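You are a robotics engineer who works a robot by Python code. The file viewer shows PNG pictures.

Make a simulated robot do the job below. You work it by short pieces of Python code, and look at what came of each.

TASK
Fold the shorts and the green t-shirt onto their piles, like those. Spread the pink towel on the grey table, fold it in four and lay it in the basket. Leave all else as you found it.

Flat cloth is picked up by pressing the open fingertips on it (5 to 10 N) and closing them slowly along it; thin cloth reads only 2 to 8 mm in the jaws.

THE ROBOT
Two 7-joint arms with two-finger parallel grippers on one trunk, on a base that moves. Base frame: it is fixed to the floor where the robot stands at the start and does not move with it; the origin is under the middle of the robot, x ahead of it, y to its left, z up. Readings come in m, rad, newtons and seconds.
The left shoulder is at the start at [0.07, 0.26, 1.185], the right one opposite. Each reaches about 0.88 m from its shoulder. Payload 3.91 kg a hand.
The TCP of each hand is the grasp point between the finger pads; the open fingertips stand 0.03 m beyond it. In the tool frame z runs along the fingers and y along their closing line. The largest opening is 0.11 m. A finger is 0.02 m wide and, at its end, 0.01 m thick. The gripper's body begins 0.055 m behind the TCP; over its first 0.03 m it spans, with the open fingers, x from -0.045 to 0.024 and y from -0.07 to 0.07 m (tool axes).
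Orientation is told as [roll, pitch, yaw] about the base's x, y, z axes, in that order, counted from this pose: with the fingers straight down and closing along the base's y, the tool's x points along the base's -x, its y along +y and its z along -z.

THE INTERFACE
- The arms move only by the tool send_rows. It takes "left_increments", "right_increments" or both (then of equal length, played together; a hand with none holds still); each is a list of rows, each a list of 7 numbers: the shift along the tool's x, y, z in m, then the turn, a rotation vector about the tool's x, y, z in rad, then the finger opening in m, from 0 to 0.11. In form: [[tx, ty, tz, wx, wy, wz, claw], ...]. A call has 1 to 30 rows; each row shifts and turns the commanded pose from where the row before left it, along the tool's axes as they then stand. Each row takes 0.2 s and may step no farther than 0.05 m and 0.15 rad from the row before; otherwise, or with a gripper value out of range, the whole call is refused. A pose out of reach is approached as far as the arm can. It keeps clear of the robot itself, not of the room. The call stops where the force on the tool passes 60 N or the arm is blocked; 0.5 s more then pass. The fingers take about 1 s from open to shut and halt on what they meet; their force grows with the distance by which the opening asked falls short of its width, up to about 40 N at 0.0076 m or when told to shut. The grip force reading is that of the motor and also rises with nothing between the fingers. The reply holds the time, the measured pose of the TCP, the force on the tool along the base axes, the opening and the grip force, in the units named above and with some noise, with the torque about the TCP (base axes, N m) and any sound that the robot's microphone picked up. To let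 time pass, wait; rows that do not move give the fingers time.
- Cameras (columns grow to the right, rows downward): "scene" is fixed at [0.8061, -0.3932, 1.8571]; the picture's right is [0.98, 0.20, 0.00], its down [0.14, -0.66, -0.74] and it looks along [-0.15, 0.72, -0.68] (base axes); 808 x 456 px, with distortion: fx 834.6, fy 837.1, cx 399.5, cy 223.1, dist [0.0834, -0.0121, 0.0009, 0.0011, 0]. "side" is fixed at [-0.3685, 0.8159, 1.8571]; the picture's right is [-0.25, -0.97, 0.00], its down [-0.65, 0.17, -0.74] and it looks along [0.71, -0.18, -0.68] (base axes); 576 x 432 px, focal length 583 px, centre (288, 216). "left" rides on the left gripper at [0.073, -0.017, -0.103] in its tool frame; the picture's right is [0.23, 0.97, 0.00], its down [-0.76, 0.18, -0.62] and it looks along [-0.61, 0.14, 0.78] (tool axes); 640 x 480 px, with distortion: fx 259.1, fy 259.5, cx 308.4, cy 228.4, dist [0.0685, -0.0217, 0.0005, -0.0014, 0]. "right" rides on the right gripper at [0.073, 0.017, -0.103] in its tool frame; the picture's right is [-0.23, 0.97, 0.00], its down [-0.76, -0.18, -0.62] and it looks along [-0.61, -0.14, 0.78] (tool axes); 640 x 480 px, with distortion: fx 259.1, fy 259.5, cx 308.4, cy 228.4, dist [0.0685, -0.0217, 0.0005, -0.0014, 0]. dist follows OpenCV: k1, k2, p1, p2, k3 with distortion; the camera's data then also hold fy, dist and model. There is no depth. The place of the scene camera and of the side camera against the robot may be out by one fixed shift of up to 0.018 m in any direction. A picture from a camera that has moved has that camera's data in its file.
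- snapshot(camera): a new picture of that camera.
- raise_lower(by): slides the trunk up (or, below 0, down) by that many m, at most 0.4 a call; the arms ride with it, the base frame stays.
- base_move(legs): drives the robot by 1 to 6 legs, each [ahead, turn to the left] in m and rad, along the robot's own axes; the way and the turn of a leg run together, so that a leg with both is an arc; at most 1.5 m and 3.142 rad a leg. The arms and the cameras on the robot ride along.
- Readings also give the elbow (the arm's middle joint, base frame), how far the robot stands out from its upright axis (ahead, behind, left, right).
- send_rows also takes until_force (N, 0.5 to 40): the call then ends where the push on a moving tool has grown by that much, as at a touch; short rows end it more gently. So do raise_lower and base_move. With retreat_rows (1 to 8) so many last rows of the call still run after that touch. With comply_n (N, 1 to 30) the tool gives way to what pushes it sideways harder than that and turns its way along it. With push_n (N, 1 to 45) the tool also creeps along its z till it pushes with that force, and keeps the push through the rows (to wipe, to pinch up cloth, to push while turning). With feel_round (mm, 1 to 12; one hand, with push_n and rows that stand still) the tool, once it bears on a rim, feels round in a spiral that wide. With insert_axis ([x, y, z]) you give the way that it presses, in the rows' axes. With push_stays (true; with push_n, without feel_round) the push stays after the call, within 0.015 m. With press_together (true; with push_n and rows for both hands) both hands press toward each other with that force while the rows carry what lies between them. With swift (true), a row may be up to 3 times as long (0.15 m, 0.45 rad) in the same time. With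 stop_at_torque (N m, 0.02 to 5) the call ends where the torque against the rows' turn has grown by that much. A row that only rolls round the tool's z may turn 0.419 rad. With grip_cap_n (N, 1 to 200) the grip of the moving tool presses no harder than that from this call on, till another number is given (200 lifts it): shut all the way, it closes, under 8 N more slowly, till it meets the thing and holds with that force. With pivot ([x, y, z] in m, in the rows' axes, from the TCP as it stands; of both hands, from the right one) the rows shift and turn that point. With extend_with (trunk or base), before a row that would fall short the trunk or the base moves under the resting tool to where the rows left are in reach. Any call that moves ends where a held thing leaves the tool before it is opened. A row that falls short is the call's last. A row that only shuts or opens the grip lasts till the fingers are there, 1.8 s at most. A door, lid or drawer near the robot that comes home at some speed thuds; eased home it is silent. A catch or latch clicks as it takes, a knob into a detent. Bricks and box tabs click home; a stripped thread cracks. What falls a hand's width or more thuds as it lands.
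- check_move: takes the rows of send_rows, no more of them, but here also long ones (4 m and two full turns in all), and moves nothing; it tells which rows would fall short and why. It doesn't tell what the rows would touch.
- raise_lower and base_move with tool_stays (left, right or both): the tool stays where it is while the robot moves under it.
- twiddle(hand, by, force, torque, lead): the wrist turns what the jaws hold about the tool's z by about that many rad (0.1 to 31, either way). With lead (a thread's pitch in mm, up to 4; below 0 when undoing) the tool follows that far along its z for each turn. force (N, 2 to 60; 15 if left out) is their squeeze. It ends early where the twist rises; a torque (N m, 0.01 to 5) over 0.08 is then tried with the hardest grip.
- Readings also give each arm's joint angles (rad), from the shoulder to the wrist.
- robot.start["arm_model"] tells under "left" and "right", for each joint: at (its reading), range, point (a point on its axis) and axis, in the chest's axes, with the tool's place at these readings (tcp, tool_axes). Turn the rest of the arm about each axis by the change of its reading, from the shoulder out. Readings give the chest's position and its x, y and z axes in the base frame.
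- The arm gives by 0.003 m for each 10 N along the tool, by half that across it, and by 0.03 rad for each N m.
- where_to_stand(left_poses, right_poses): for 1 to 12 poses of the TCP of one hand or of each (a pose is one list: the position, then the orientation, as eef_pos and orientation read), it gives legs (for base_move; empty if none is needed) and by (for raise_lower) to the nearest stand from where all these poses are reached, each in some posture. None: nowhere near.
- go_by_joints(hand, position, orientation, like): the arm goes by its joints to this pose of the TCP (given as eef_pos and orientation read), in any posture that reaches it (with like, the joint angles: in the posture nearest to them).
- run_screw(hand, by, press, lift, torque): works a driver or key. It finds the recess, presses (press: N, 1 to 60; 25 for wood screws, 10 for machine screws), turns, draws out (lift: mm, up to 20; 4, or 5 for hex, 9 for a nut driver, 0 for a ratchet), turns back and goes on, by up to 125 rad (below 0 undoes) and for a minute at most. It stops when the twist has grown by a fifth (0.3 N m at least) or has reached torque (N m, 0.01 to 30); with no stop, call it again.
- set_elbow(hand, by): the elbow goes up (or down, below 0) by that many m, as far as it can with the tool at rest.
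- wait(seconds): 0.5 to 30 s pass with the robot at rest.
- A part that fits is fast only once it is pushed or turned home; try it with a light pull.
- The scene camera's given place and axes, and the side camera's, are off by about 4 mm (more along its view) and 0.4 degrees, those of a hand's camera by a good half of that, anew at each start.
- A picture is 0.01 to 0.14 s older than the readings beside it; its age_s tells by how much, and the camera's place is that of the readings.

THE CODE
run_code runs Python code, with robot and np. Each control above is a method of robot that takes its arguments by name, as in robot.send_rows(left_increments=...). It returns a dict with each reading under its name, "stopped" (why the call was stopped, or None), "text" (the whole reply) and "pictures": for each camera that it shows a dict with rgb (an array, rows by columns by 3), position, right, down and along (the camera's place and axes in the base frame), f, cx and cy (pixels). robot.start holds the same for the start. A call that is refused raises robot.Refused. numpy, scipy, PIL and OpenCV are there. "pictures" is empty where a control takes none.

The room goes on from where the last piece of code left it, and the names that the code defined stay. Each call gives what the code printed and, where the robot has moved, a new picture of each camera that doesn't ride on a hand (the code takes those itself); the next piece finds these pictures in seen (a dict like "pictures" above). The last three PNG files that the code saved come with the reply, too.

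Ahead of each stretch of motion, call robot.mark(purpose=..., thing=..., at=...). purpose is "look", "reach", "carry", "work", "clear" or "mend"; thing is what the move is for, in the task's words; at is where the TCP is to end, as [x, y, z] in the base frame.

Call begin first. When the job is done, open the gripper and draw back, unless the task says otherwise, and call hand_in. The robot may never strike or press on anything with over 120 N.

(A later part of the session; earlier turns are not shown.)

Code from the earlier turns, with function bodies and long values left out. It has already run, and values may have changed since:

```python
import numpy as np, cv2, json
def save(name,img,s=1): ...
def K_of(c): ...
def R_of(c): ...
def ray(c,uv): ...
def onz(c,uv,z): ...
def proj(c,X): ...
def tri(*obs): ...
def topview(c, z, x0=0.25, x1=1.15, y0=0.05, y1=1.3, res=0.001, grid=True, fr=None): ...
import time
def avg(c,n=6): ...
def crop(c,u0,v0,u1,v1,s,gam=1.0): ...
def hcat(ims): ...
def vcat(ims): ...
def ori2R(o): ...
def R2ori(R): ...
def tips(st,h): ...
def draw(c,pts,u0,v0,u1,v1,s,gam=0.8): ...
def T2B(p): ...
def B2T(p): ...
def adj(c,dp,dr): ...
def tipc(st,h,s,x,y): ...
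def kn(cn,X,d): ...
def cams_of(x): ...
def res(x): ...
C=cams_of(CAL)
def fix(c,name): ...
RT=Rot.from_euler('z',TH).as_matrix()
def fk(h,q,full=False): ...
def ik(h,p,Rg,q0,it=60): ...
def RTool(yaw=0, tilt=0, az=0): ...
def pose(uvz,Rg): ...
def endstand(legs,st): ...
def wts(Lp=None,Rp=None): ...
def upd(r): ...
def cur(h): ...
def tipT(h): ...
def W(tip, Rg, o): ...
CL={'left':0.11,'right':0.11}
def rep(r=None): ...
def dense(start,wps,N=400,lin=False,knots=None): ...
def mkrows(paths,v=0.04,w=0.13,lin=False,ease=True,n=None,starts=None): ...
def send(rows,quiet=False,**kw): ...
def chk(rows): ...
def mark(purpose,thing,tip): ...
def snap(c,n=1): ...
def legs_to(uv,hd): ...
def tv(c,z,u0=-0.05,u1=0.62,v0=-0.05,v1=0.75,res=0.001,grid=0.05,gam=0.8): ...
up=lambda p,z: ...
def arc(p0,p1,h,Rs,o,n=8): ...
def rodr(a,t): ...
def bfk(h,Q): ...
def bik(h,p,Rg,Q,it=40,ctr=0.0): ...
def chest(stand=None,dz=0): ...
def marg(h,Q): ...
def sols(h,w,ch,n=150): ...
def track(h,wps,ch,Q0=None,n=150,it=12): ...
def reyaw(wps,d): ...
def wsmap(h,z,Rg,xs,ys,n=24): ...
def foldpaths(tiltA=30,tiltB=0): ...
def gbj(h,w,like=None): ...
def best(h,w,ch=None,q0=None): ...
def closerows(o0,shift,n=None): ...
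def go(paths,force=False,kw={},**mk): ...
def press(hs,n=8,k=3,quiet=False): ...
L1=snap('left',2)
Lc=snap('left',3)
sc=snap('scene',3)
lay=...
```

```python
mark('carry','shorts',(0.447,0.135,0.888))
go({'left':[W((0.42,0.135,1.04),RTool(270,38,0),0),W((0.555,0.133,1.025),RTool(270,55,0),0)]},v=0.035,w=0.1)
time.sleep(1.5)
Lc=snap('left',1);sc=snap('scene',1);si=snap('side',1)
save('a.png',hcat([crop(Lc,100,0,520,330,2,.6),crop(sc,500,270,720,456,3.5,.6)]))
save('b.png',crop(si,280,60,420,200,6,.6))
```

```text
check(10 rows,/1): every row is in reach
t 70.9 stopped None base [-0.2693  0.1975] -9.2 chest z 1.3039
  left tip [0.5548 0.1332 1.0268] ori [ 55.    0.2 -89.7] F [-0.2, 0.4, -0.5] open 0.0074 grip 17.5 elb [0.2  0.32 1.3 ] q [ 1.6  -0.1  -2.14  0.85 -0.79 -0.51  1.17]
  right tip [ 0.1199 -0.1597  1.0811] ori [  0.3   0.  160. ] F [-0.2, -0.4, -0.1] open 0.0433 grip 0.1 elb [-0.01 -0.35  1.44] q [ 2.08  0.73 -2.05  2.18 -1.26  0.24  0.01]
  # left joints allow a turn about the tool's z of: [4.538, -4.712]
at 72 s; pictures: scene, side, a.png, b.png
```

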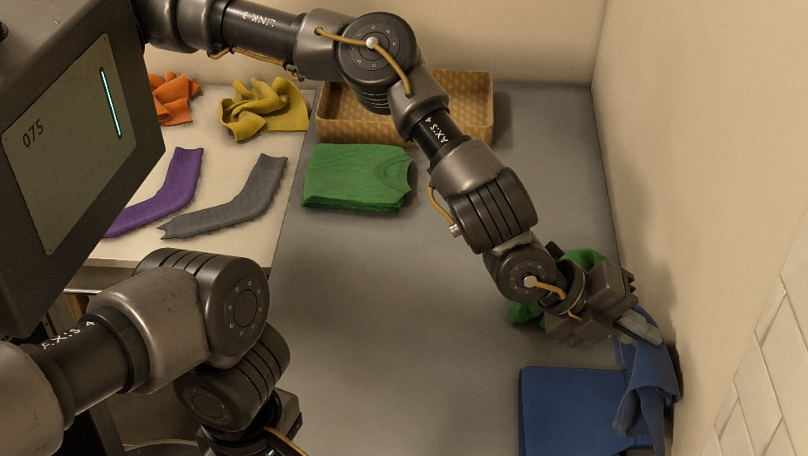

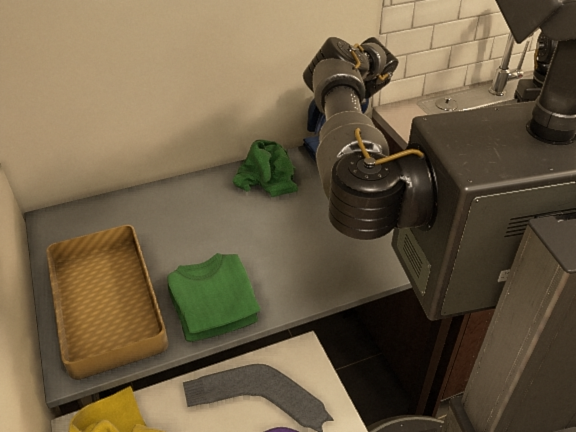

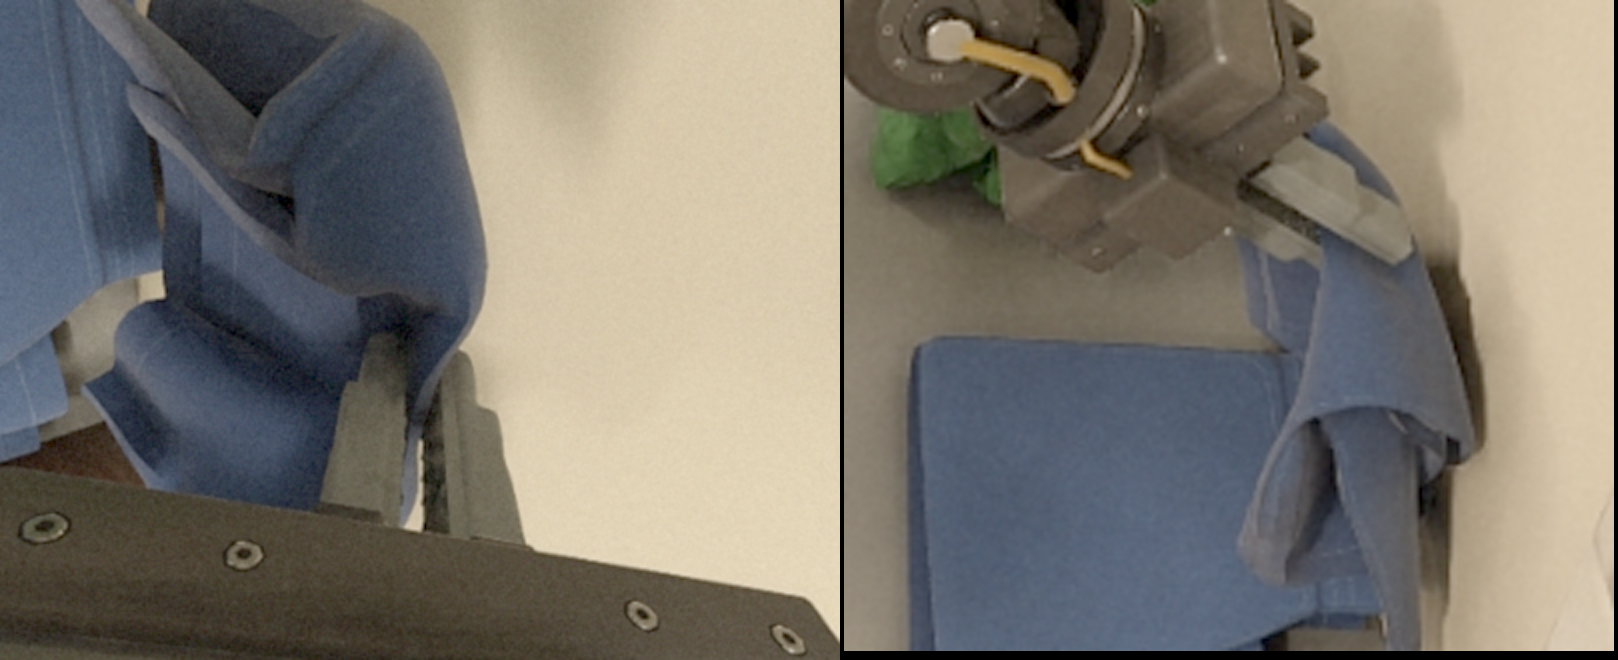

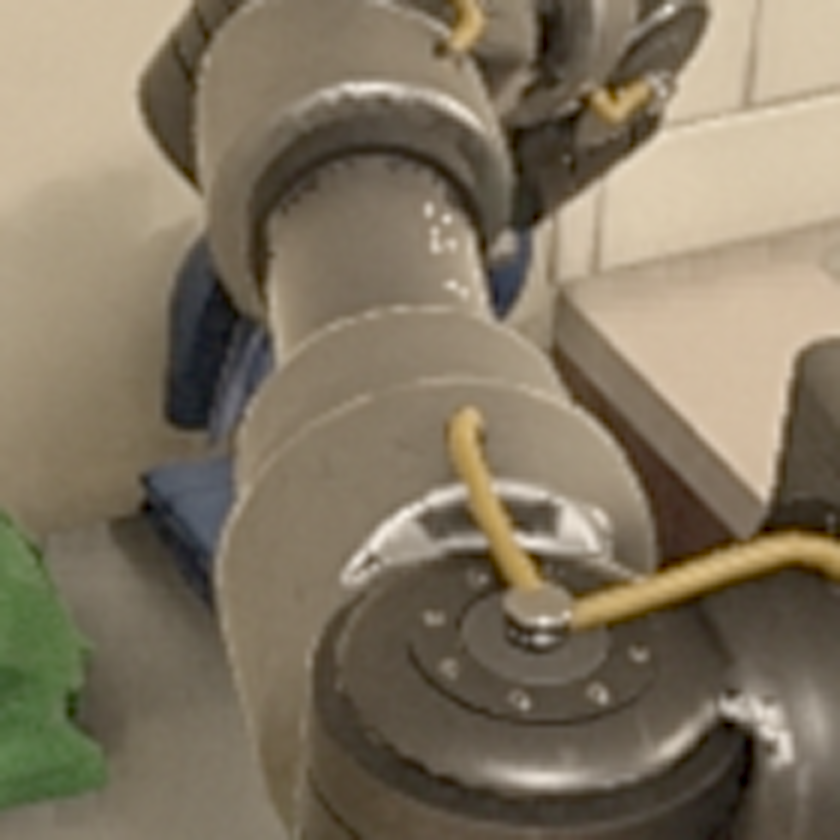

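```python
go({'left':[W((0.553,0.133,0.992),RTool(270,55,0),0),W((0.52,0.133,0.962),RTool(270,56,0),0),W((0.475,0.133,0.922),RTool(270,58,0),0),W((0.442,0.133,0.889),RTool(270,60,0),0)]},v=0.018,w=0.1)
time.sleep(0.5)
Lc=snap('left',2);sc=snap('scene',2)
save('a.png',hcat([crop(Lc,100,0,520,330,2,.6),crop(sc,480,300,700,456,3.8,.6)]))
```

```text
check(12 rows,/1): every row is in reach
t 74.8 stopped None base [-0.2692  0.1975] -9.2 chest z 1.3015
  left tip [0.4428 0.133  0.8882] ori [ 60.1   0.1 -90.3] F [0.8, 0.0, 0.9] open 0.0074 grip 17.7 elb [0.19 0.33 1.21] q [ 1.36 -0.07 -2.17  1.16 -0.76 -1.01  1.35]
  right tip [ 0.1198 -0.1598  1.0811] ori [  0.3   0.  160. ] F [-0.3, -0.2, 0.2] open 0.0433 grip 0.0 elb [-0.01 -0.35  1.44] q [ 2.09  0.73 -2.05  2.18 -1.26  0.24  0.01]
  # left joints allow a turn about the tool's z of: [4.712, -4.363]
at 75 s; pictures: scene, side, a.png
```

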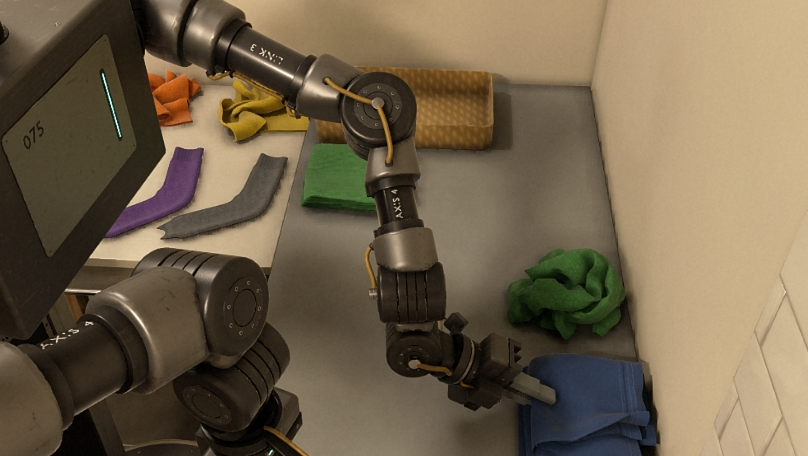

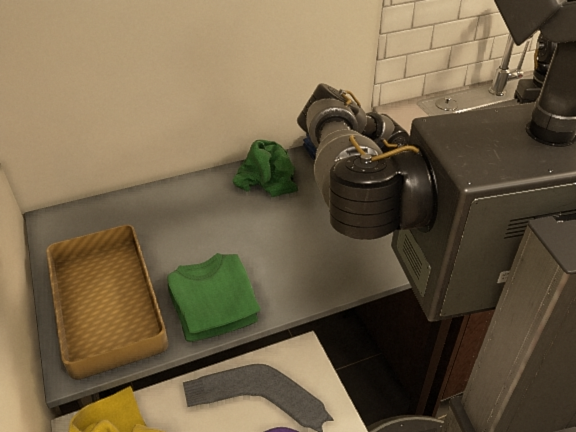

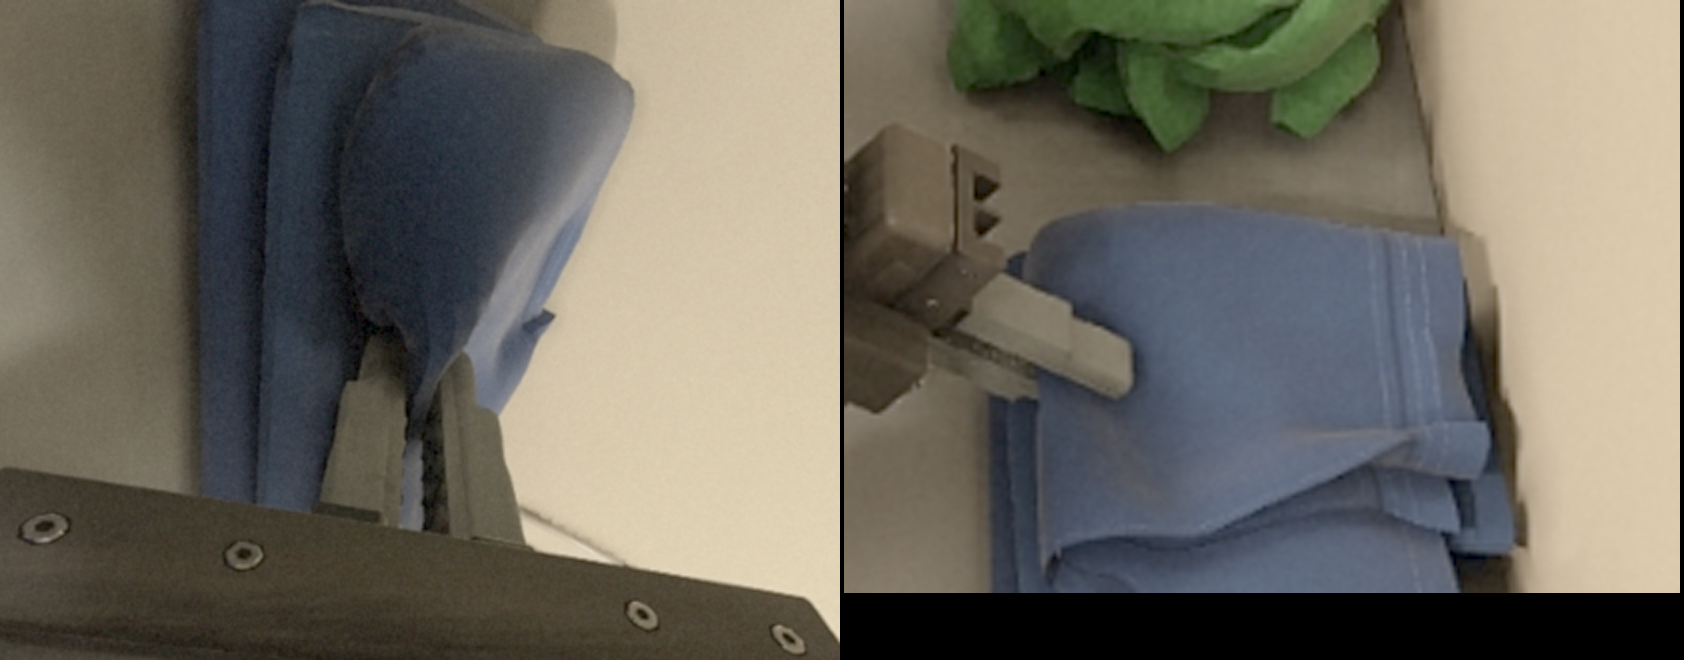

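```python
RA=RTool(270,60,0)
mark('clear','shorts',(0.37,0.16,0.95))
CL['left']=0.007
go({'left':[W((0.4445,0.133,0.893),RA,0.022),W((0.43,0.133,0.896),RA,0.026),W((0.395,0.133,0.905),RTool(270,57,0),0.028)]},v=0.012,w=0.1,ease=False)
go({'left':[W((0.38,0.17,0.96),RTool(265,40,0),0.04),W((0.40,0.27,1.03),RTool(255,18,0),0.05)]})
Lc=snap('left',3);sc=snap('scene',3);si=snap('side',3)
save('a.png',hcat([crop(Lc,0,0,640,330,1.4,.6),crop(sc,490,330,690,456,3.8,.6)]))
save('b.png',hcat([tv(sc,0.875,0.35,0.65,-0.05,0.3,res=.0005,gam=.55),tv(Lc,0.875,0.35,0.65,-0.05,0.3,res=.0005,gam=.55)]))
```

```text
check(5 rows,/1): every row is in reach
t 76.3 stopped None base [-0.2693  0.1975] -9.2 chest z 1.3023
  left tip [0.3947 0.133  0.9041] ori [ 57.4  -0.4 -89.9] F [0.1, 0.3, 0.5] open 0.0261 grip 0.1 elb [0.19 0.35 1.2 ] q [ 1.34 -0.02 -1.99  1.34 -1.05 -1.13  1.5 ]
  right tip [ 0.1197 -0.16    1.081 ] ori [  0.3   0.  160. ] F [0.0, -0.3, 0.0] open 0.0433 grip 0.0 elb [-0.01 -0.35  1.44] q [ 2.09  0.73 -2.05  2.18 -1.26  0.24  0.01]
  # left joints allow a turn about the tool's z of: [5.061, -4.538]
check(8 rows,/1): every row is in reach
t 78.3 stopped None base [-0.2693  0.1975] -9.2 chest z 1.3012
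  left tip [0.4005 0.2695 1.0312] ori [  17.1    4.4 -104.3] F [-0.3, 0.4, 0.3] open 0.0491 grip 0.1 elb [0.21 0.48 1.36] q [ 1.76  0.33 -1.87  1.46 -1.26 -0.09  1.02]
  right tip [ 0.1198 -0.1595  1.0812] ori [  0.3   0.  160. ] F [0.1, 0.0, 0.0] open 0.0433 grip 0.2 elb [-0.01 -0.35  1.44] q [ 2.09  0.73 -2.05  2.18 -1.26  0.24  0.01]
  # left joints allow a turn about the tool's z of: [4.189, -1.92]
at 78 s; pictures: scene, side, a.png, b.png
```

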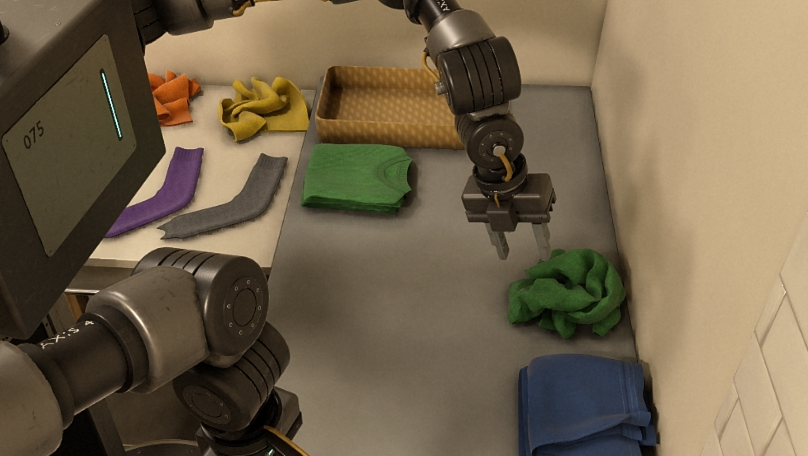

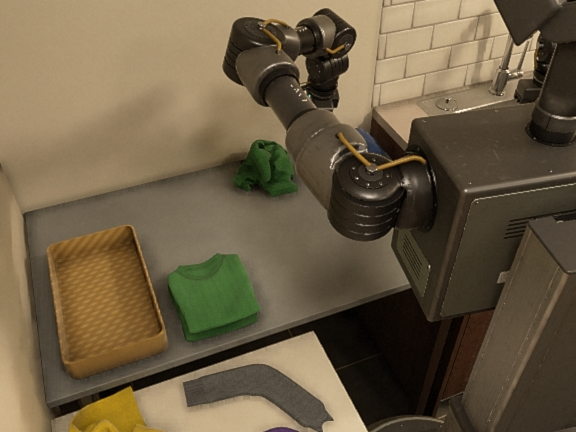

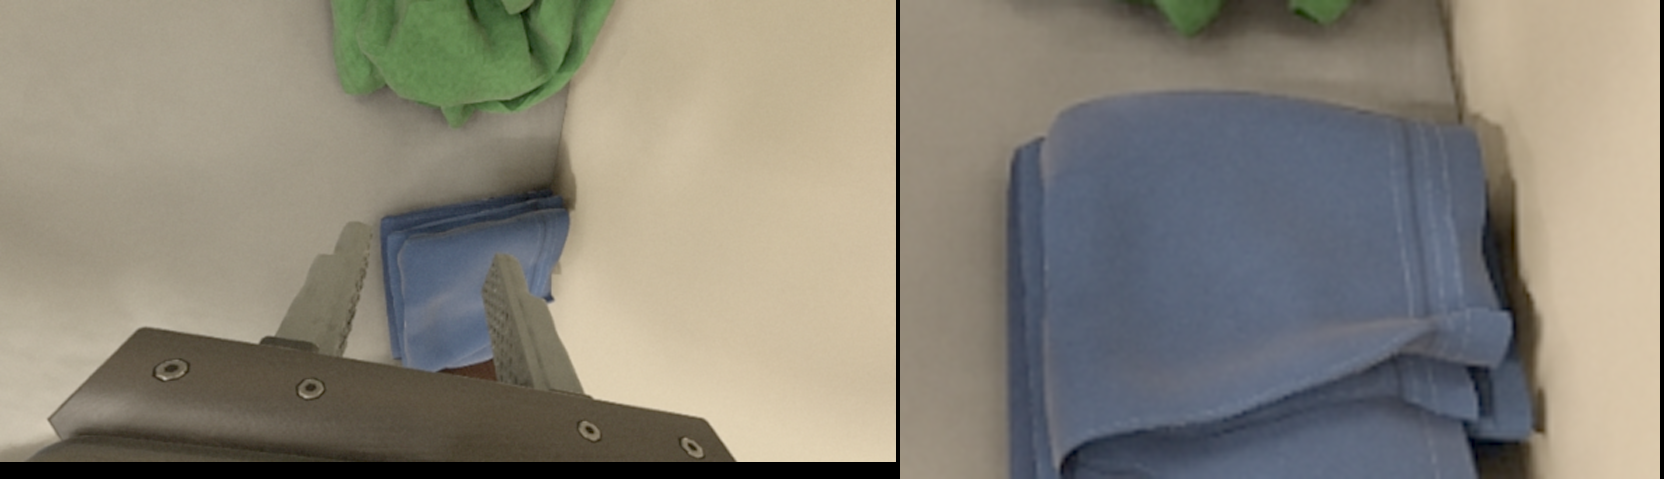

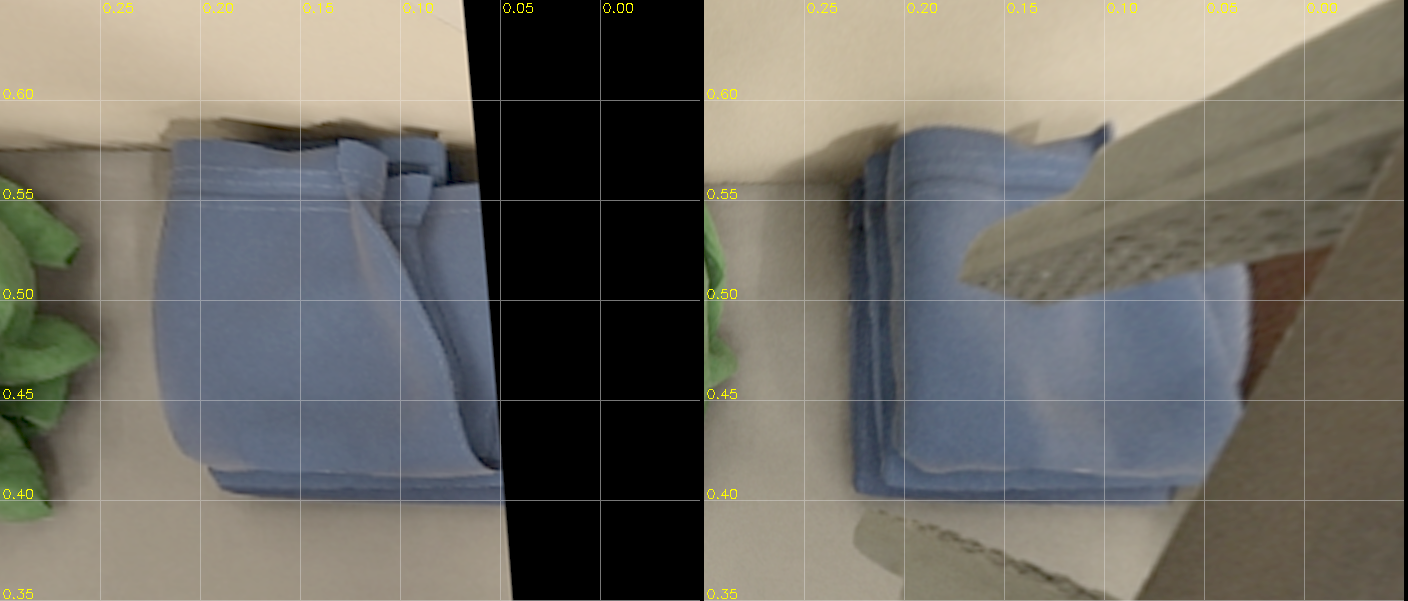

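```python
mark('reach','green t-shirt',(0.45,0.43,1.0))
go({'left':[W((0.44,0.43,1.01),RTool(250,15,0),0.05)]})
Lc=snap('left',5);sc=snap('scene',4);si=snap('side',4)
save('a.png',crop(Lc,100,0,540,330,3.2,.6))
save('b.png',hcat([crop(sc,495,235,640,350,6,0.7),crop(si,225,130,305,205,8,0.7)]))
```

```text
check(6 rows,/1): every row is in reach
t 80.0 stopped None base [-0.2693  0.1975] -9.2 chest z 1.302
  left tip [0.4405 0.4304 1.0106] ori [  14.1    5.5 -109.3] F [0.1, 0.2, 0.6] open 0.0491 grip 0.3 elb [0.19 0.58 1.35] q [ 1.75  0.61 -1.96  1.35 -1.16 -0.01  0.57]
  right tip [ 0.1196 -0.1598  1.0811] ori [  0.3   0.  160. ] F [-0.2, 0.4, 0.0] open 0.0433 grip 0.1 elb [-0.01 -0.35  1.44] q [ 2.09  0.73 -2.05  2.18 -1.26  0.24  0.01]
  # left joints allow a turn about the tool's z of: [3.84, -2.618]
at 80 s; pictures: scene, side, a.png, b.png
```

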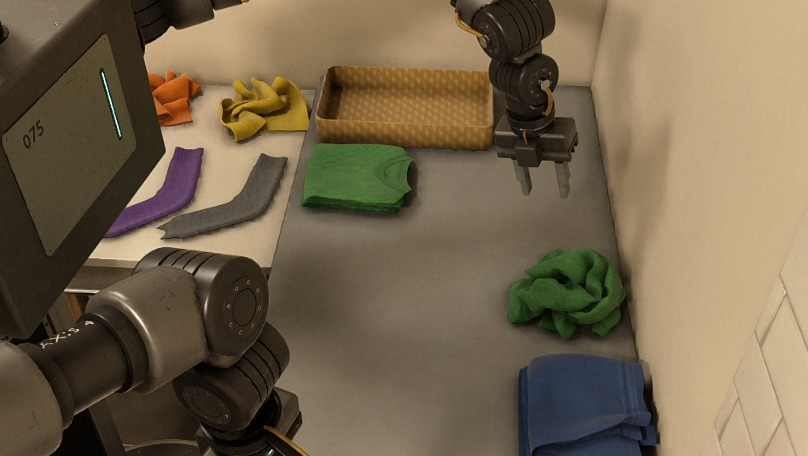

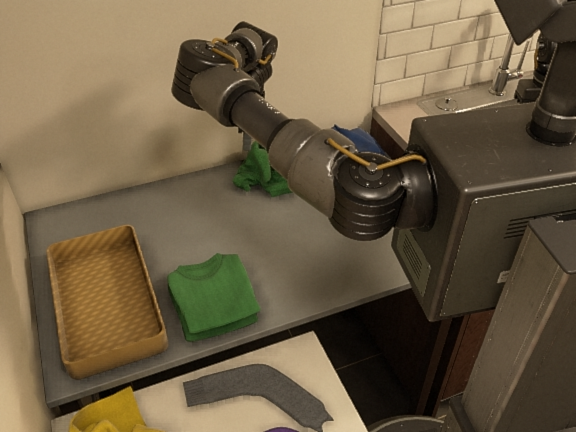

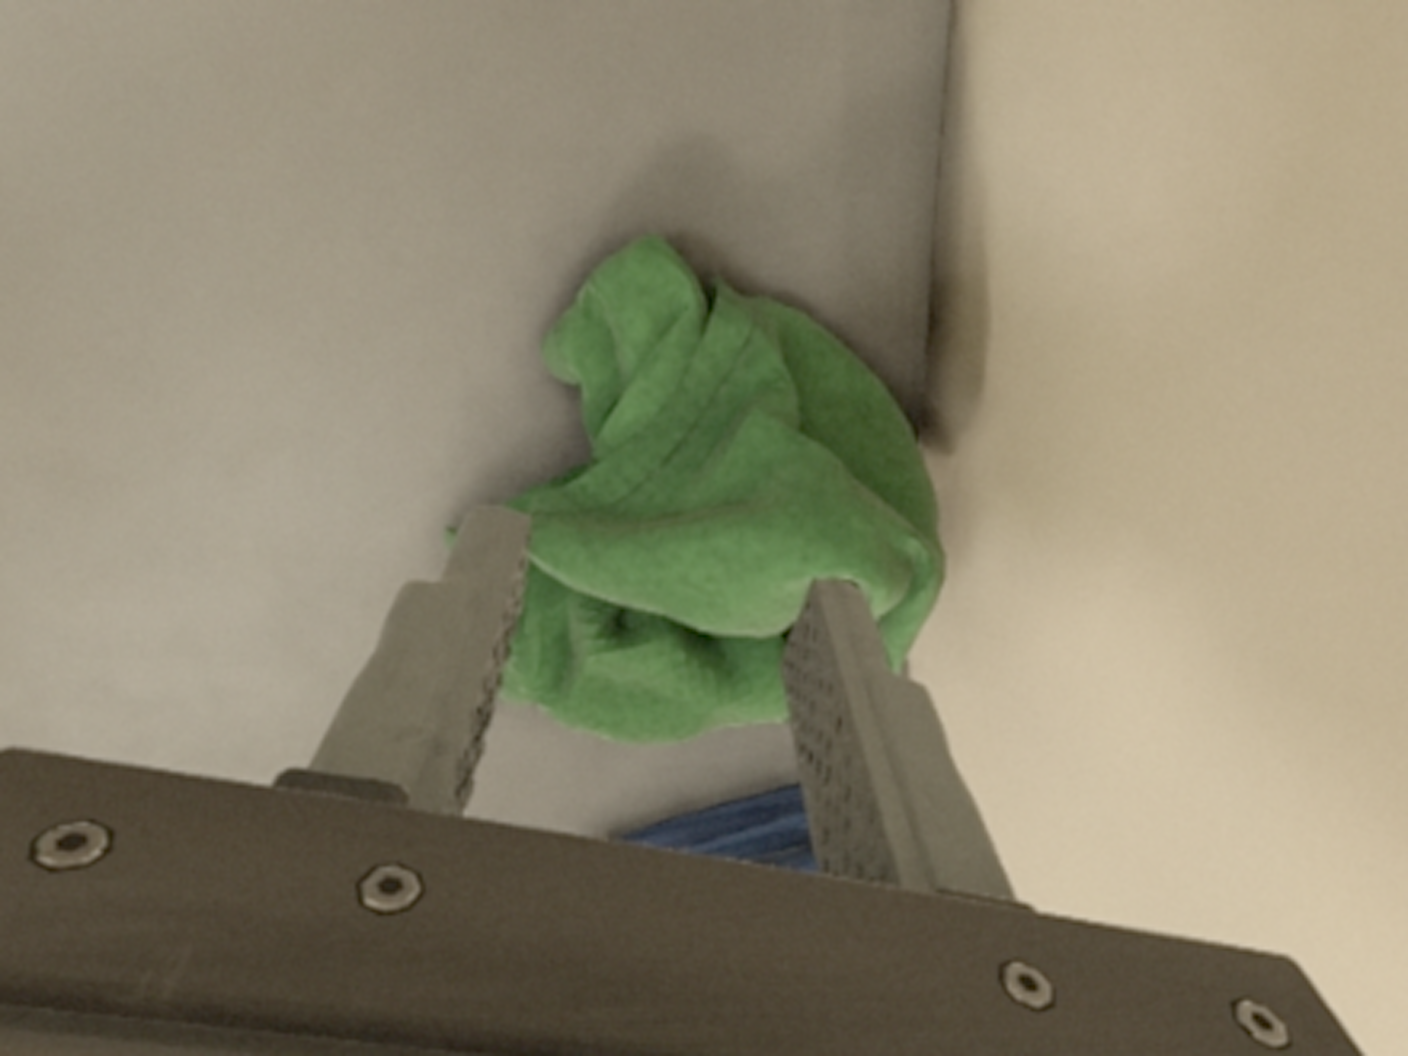

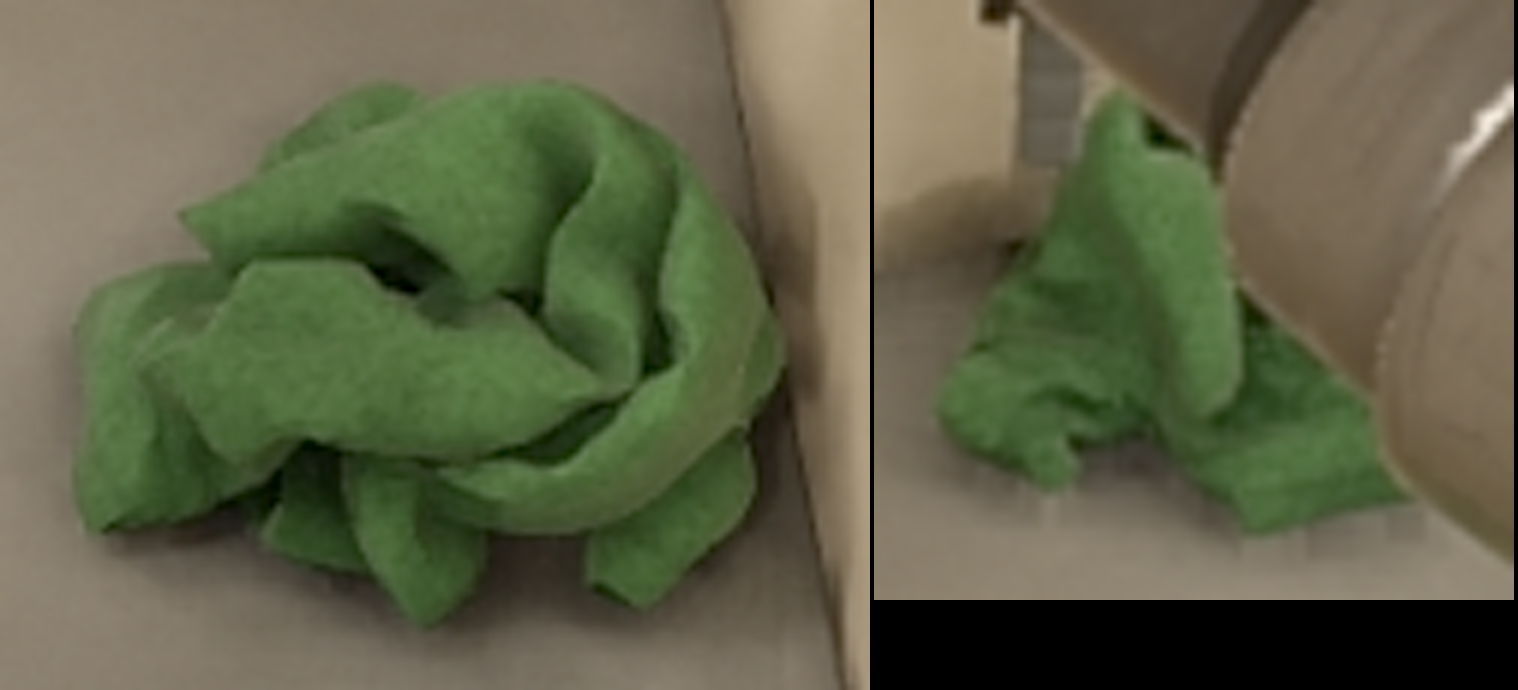

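```python
def c2p(u0,v0,s,x,y,off=0): return (u0+(x-off)/s-.5,v0+y/s-.5)
si0=C['side']
for n,a,b in[('tip',(182,215),(1205,415)),('lower edge',(222,262),(1240,375)),('top',(545,85),(1130,85))]:
    X,e=tri((sc,c2p(495,235,6,*a)),(si0,c2p(225,130,8,*b,874)));print(n,B2T(X),e,(proj(Lc,X)[0]+.5-[100,0])*3.2)
X,e=tri((sc,c2p(495,235,6,182,215)),(Lc,c2p(100,0,3.2,447,530)));print(B2T(X),e,(proj(si0,X)[0]+.5-[225,130])*8+[874,0])
save('a.png',hcat([tv(sc,0.89,0.35,0.62,0.22,0.52,res=.0004,gam=.6),tv(Lc,0.89,0.35,0.62,0.22,0.52,res=.0004,gam=.6)]))
```

```text
tip [0.4214 0.3896 0.8748] [0.0005, 0.0005] [525.2397 532.977 ]
lower edge [0.4321 0.372  0.8772] [0.002, 0.002] [568.1944 576.797 ]
top [0.5094 0.3793 0.9442] [0.0042, 0.0042] [861.2048 592.8406]
[0.4093 0.3934 0.8723] [0.0123, 0.0123] [1208.7675  446.0603]
at 80 s; pictures: a.png
```

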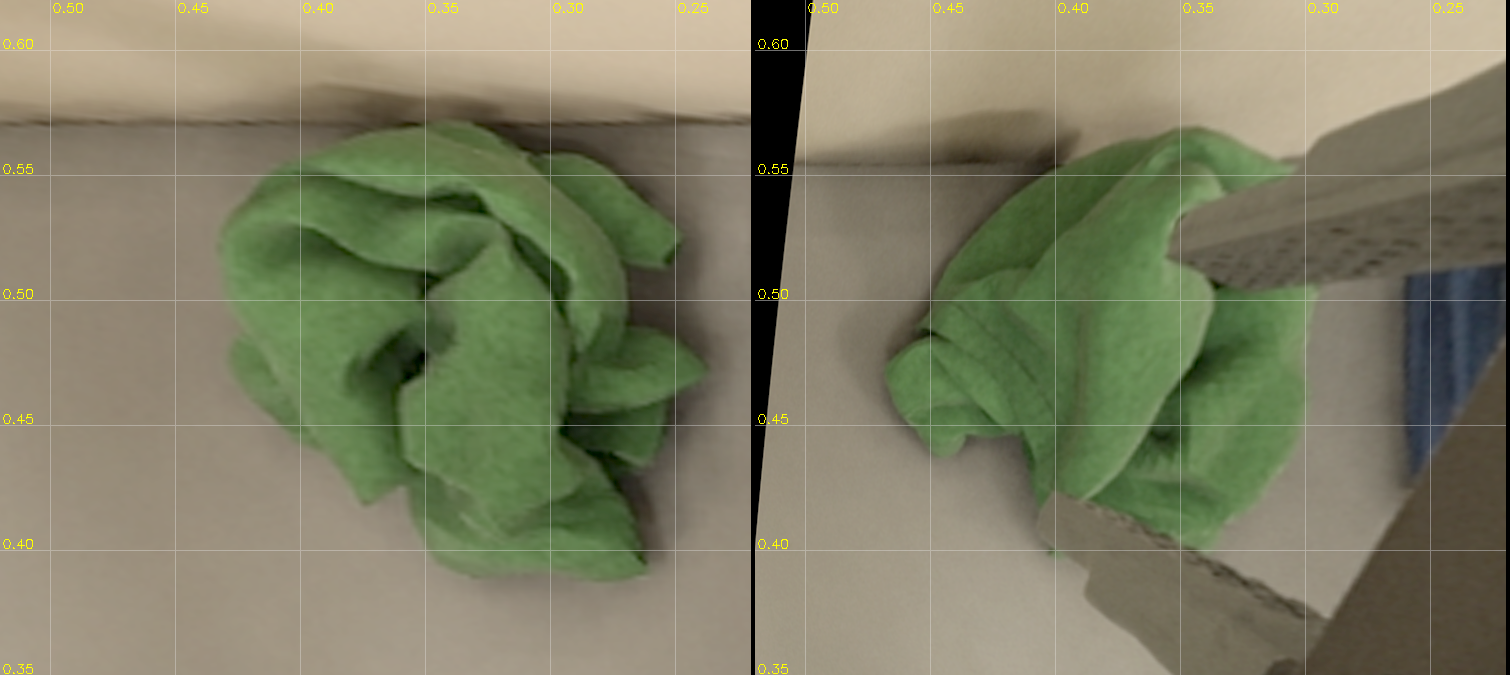

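```python
RG=RTool(180,25,0);G=np.array([0.442,0.386,0.868])
mark('reach','green t-shirt',G)
go({'left':[W((0.405,0.392,0.945),RTool(195,23,0),0.05),W(G-0.045*(RT.T@RG[:,2]),RG,0.05)]},v=0.035)
Lc=snap('left',3);sc=snap('scene',2)
save('a.png',hcat([crop(Lc,120,0,520,330,2.3,.6),crop(sc,460,200,640,350,4,0.7)]))
```

```text
check(11 rows,/1): every row is in reach
t 82.7 stopped None base [-0.2693  0.1975] -9.2 chest z 1.3013
  left tip [0.4226 0.3859 0.909 ] ori [   0.1   24.9 -180. ] F [0.0, 0.2, 0.5] open 0.0491 grip 0.1 elb [0.2  0.56 1.3 ] q [ 1.62  0.55 -2.15  1.52 -0.84 -0.32 -0.45]
  right tip [ 0.1198 -0.1593  1.0813] ori [  0.3   0.  160. ] F [-0.1, 0.2, 0.0] open 0.0433 grip 0.0 elb [-0.01 -0.35  1.44] q [ 2.09  0.73 -2.05  2.18 -1.26  0.24  0.01]
  # left joints allow a turn about the tool's z of: [2.618, -3.84]
at 83 s; pictures: scene, side, a.png
```

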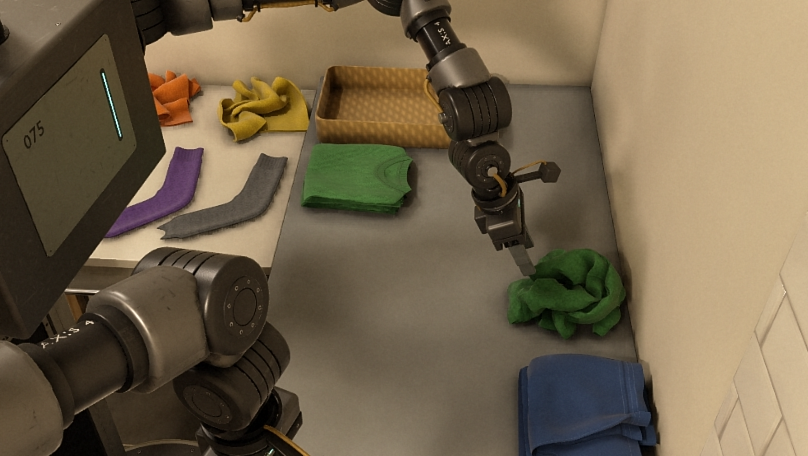

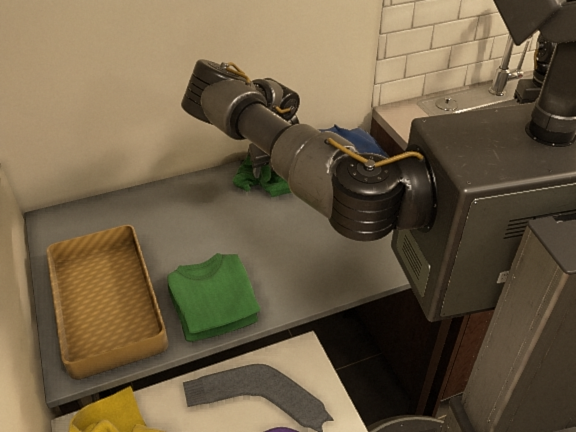

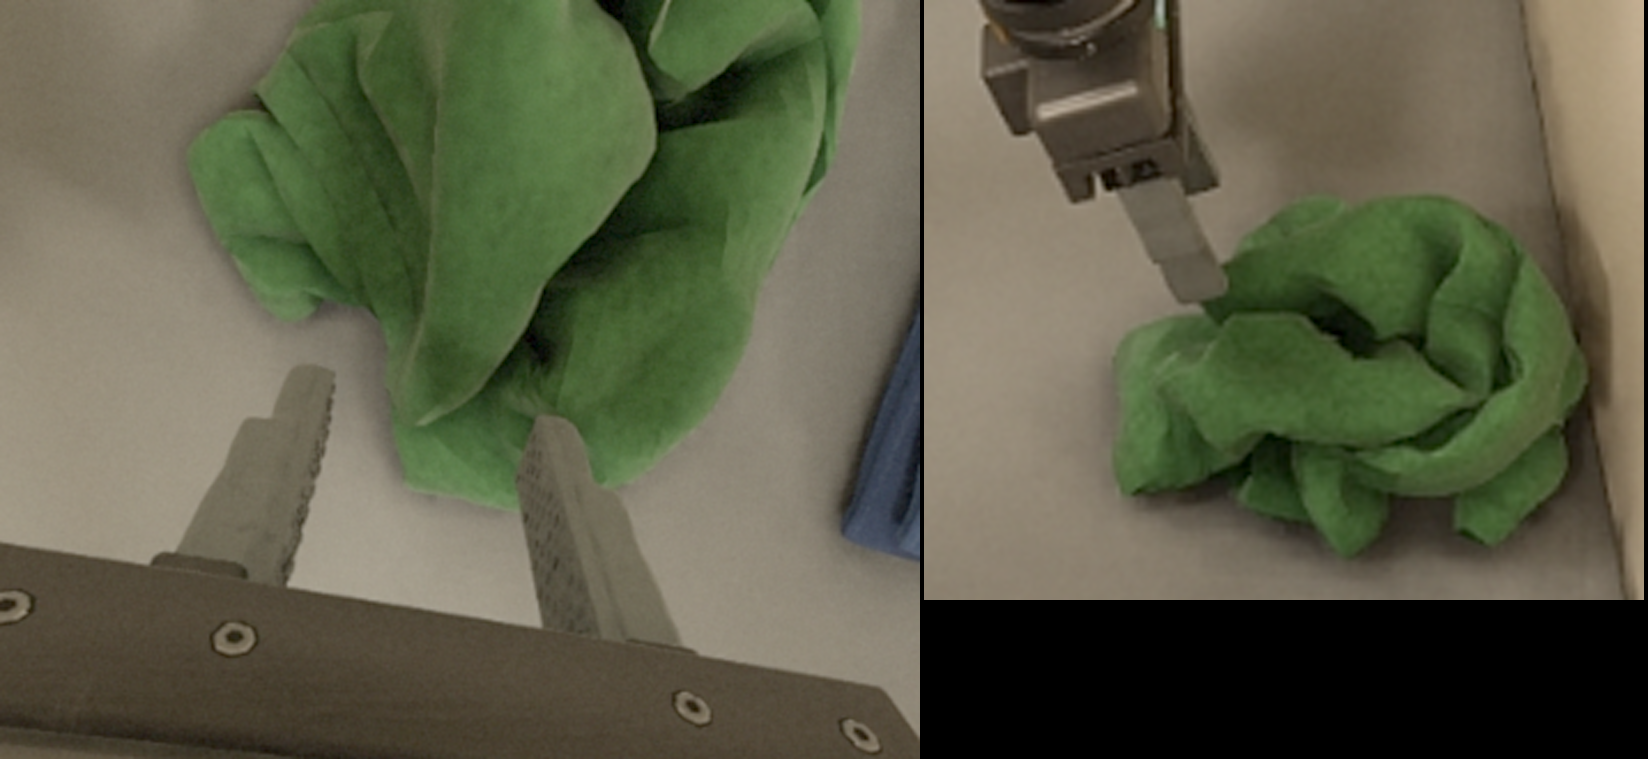

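```python
def shut(hs,n=5,hold=2):
    return send({h:[[0,0,0.0002,0,0,0,float(o)] for o in np.linspace(CL[h],0,n+1)[1:]]+[[0,0,0,0,0,0,0.0]]*hold for h in hs})
G=np.array([0.440,0.388,0.869])
go({'left':[W(G,RG,0.048)]},v=0.02)
shut(['left'])
L1=snap('left',2)
mark('work','green t-shirt',(0.28,0.33,1.40))
go({'left':[W((0.42,0.385,1.02),RTool(180,30,0),0),W((0.34,0.35,1.24),RTool(180,50,-15),0),W((0.28,0.33,1.42),RTool(180,70,-30),0)]},v=0.04)
time.sleep(2)
Lc=snap('left',1);Rc=snap('right',1);save('a.png',hcat([crop(L1,120,0,520,330,1.6,.6),crop(Lc,0,0,640,330,1.6,.6)]))
```

```text
check(4 rows,/1): every row is in reach
t 84.0 stopped None base [-0.2693  0.1975] -9.2 chest z 1.3013
  left tip [0.44   0.3877 0.8693] ori [   0.1   24.9 -179.9] F [-0.2, 0.1, 0.6] open 0.0491 grip 0.1 elb [0.2  0.55 1.27] q [ 1.54  0.51 -2.16  1.38 -0.75 -0.3  -0.53]
  right tip [ 0.1197 -0.1597  1.0812] ori [  0.3   0.  160. ] F [0.2, 0.0, 0.4] open 0.0433 grip 0.2 elb [-0.01 -0.35  1.44] q [ 2.09  0.73 -2.05  2.18 -1.26  0.24  0.01]
  # left joints allow a turn about the tool's z of: [2.618, -6.283]
t 91.2 stopped None base [-0.2693  0.1975] -9.2 chest z 1.3013
  left tip [0.4407 0.3876 0.8682] ori [   0.1   24.8 -179.9] F [-0.2, 0.0, 0.5] open 0.0039 grip 27.9 elb [0.2  0.55 1.27] q [ 1.53  0.51 -2.16  1.37 -0.75 -0.29 -0.54]
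  right tip [ 0.1197 -0.1596  1.0811] ori [  0.3   0.  160. ] F [0.2, 0.2, 0.4] open 0.0433 grip 0.2 elb [-0.01 -0.35  1.44] q [ 2.09  0.73 -2.05  2.18 -1.26  0.24  0.01]
  # left joints allow a turn about the tool's z of: [2.618, -6.283]
check(16 rows,/1): every row is in reach
t 95.0 stopped None base [-0.2693  0.1975] -9.2 chest z 1.3006
  left tip [0.2771 0.3297 1.419 ] ori [  53.7   54.6 -150.6] F [0.1, -0.1, -0.2] open 0.0039 grip 27.7 elb [0.03 0.7  1.5 ] q [ 2.55  0.94 -1.72  2.38 -1.09 -0.26  0.16]
  right tip [ 0.1199 -0.1597  1.0811] ori [  0.3   0.  160. ] F [-0.5, -0.1, 0.4] open 0.0433 grip 0.1 elb [-0.02 -0.35  1.44] q [ 2.09  0.73 -2.05  2.18 -1.27  0.25  0.01]
  # left joints allow a turn about the tool's z of: [3.142, -2.793]
at 97 s; pictures: scene, side, a.png
```

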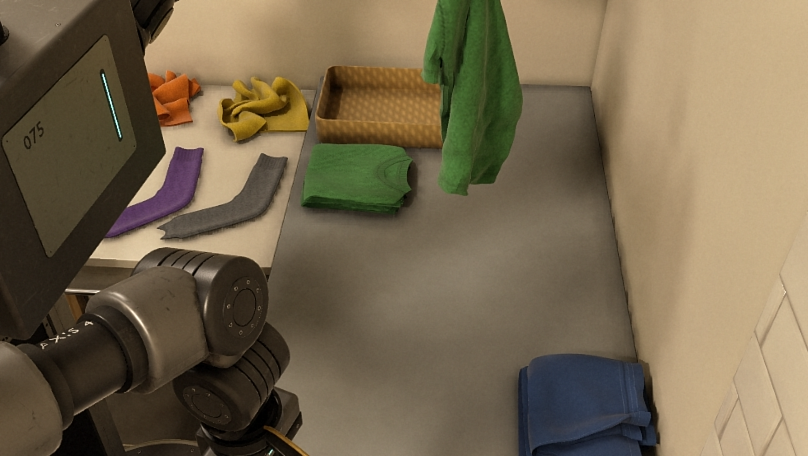

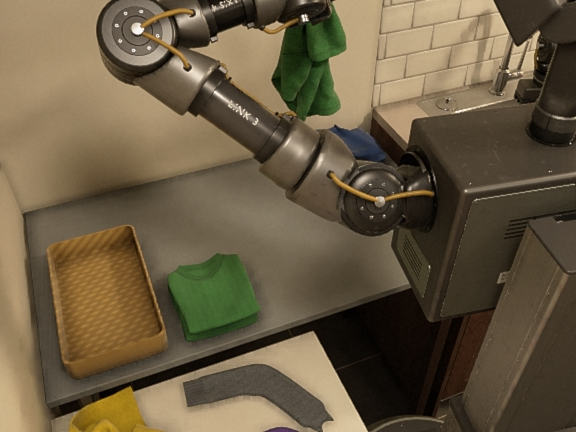

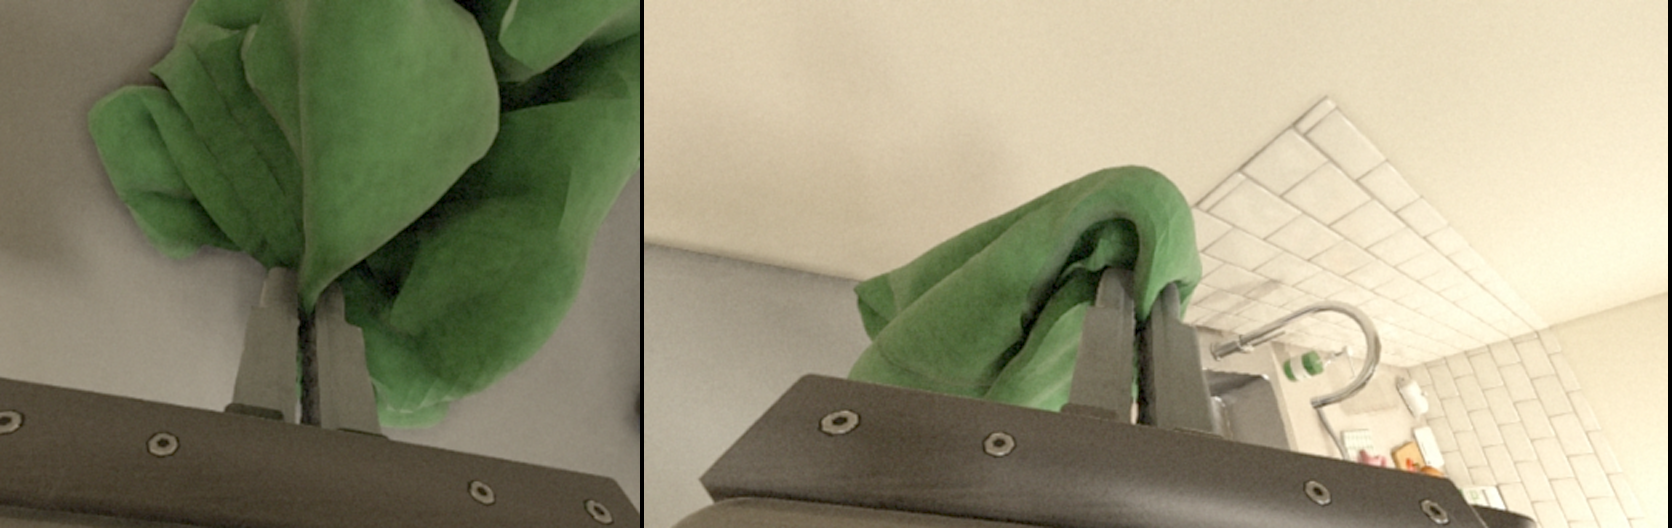

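```python
Lc=snap('left',6);Rc=snap('right',3);sc=snap('scene',4);si=snap('side',4)
LPINK=Lc
save('a.png',hcat([crop(sc,390,0,550,210,4.5,.6),crop(si,250,0,370,130,7,.6)]))
save('b.png',hcat([crop(Lc,380,200,560,330,5,1.0),Rc['rgb']]))
for z in(0.9,0.95):print(B2T(onz(Lc,(454,287),z)))
print(B2T(tri((sc,(455,195)),(si,(305,120)))[0]))
```

```text
[ 0.2064 -1.1823  0.9   ]
[ 0.2067 -1.0517  0.95  ]
[0.3089 0.3184 1.105 ]
at 97 s; pictures: a.png, b.png
```

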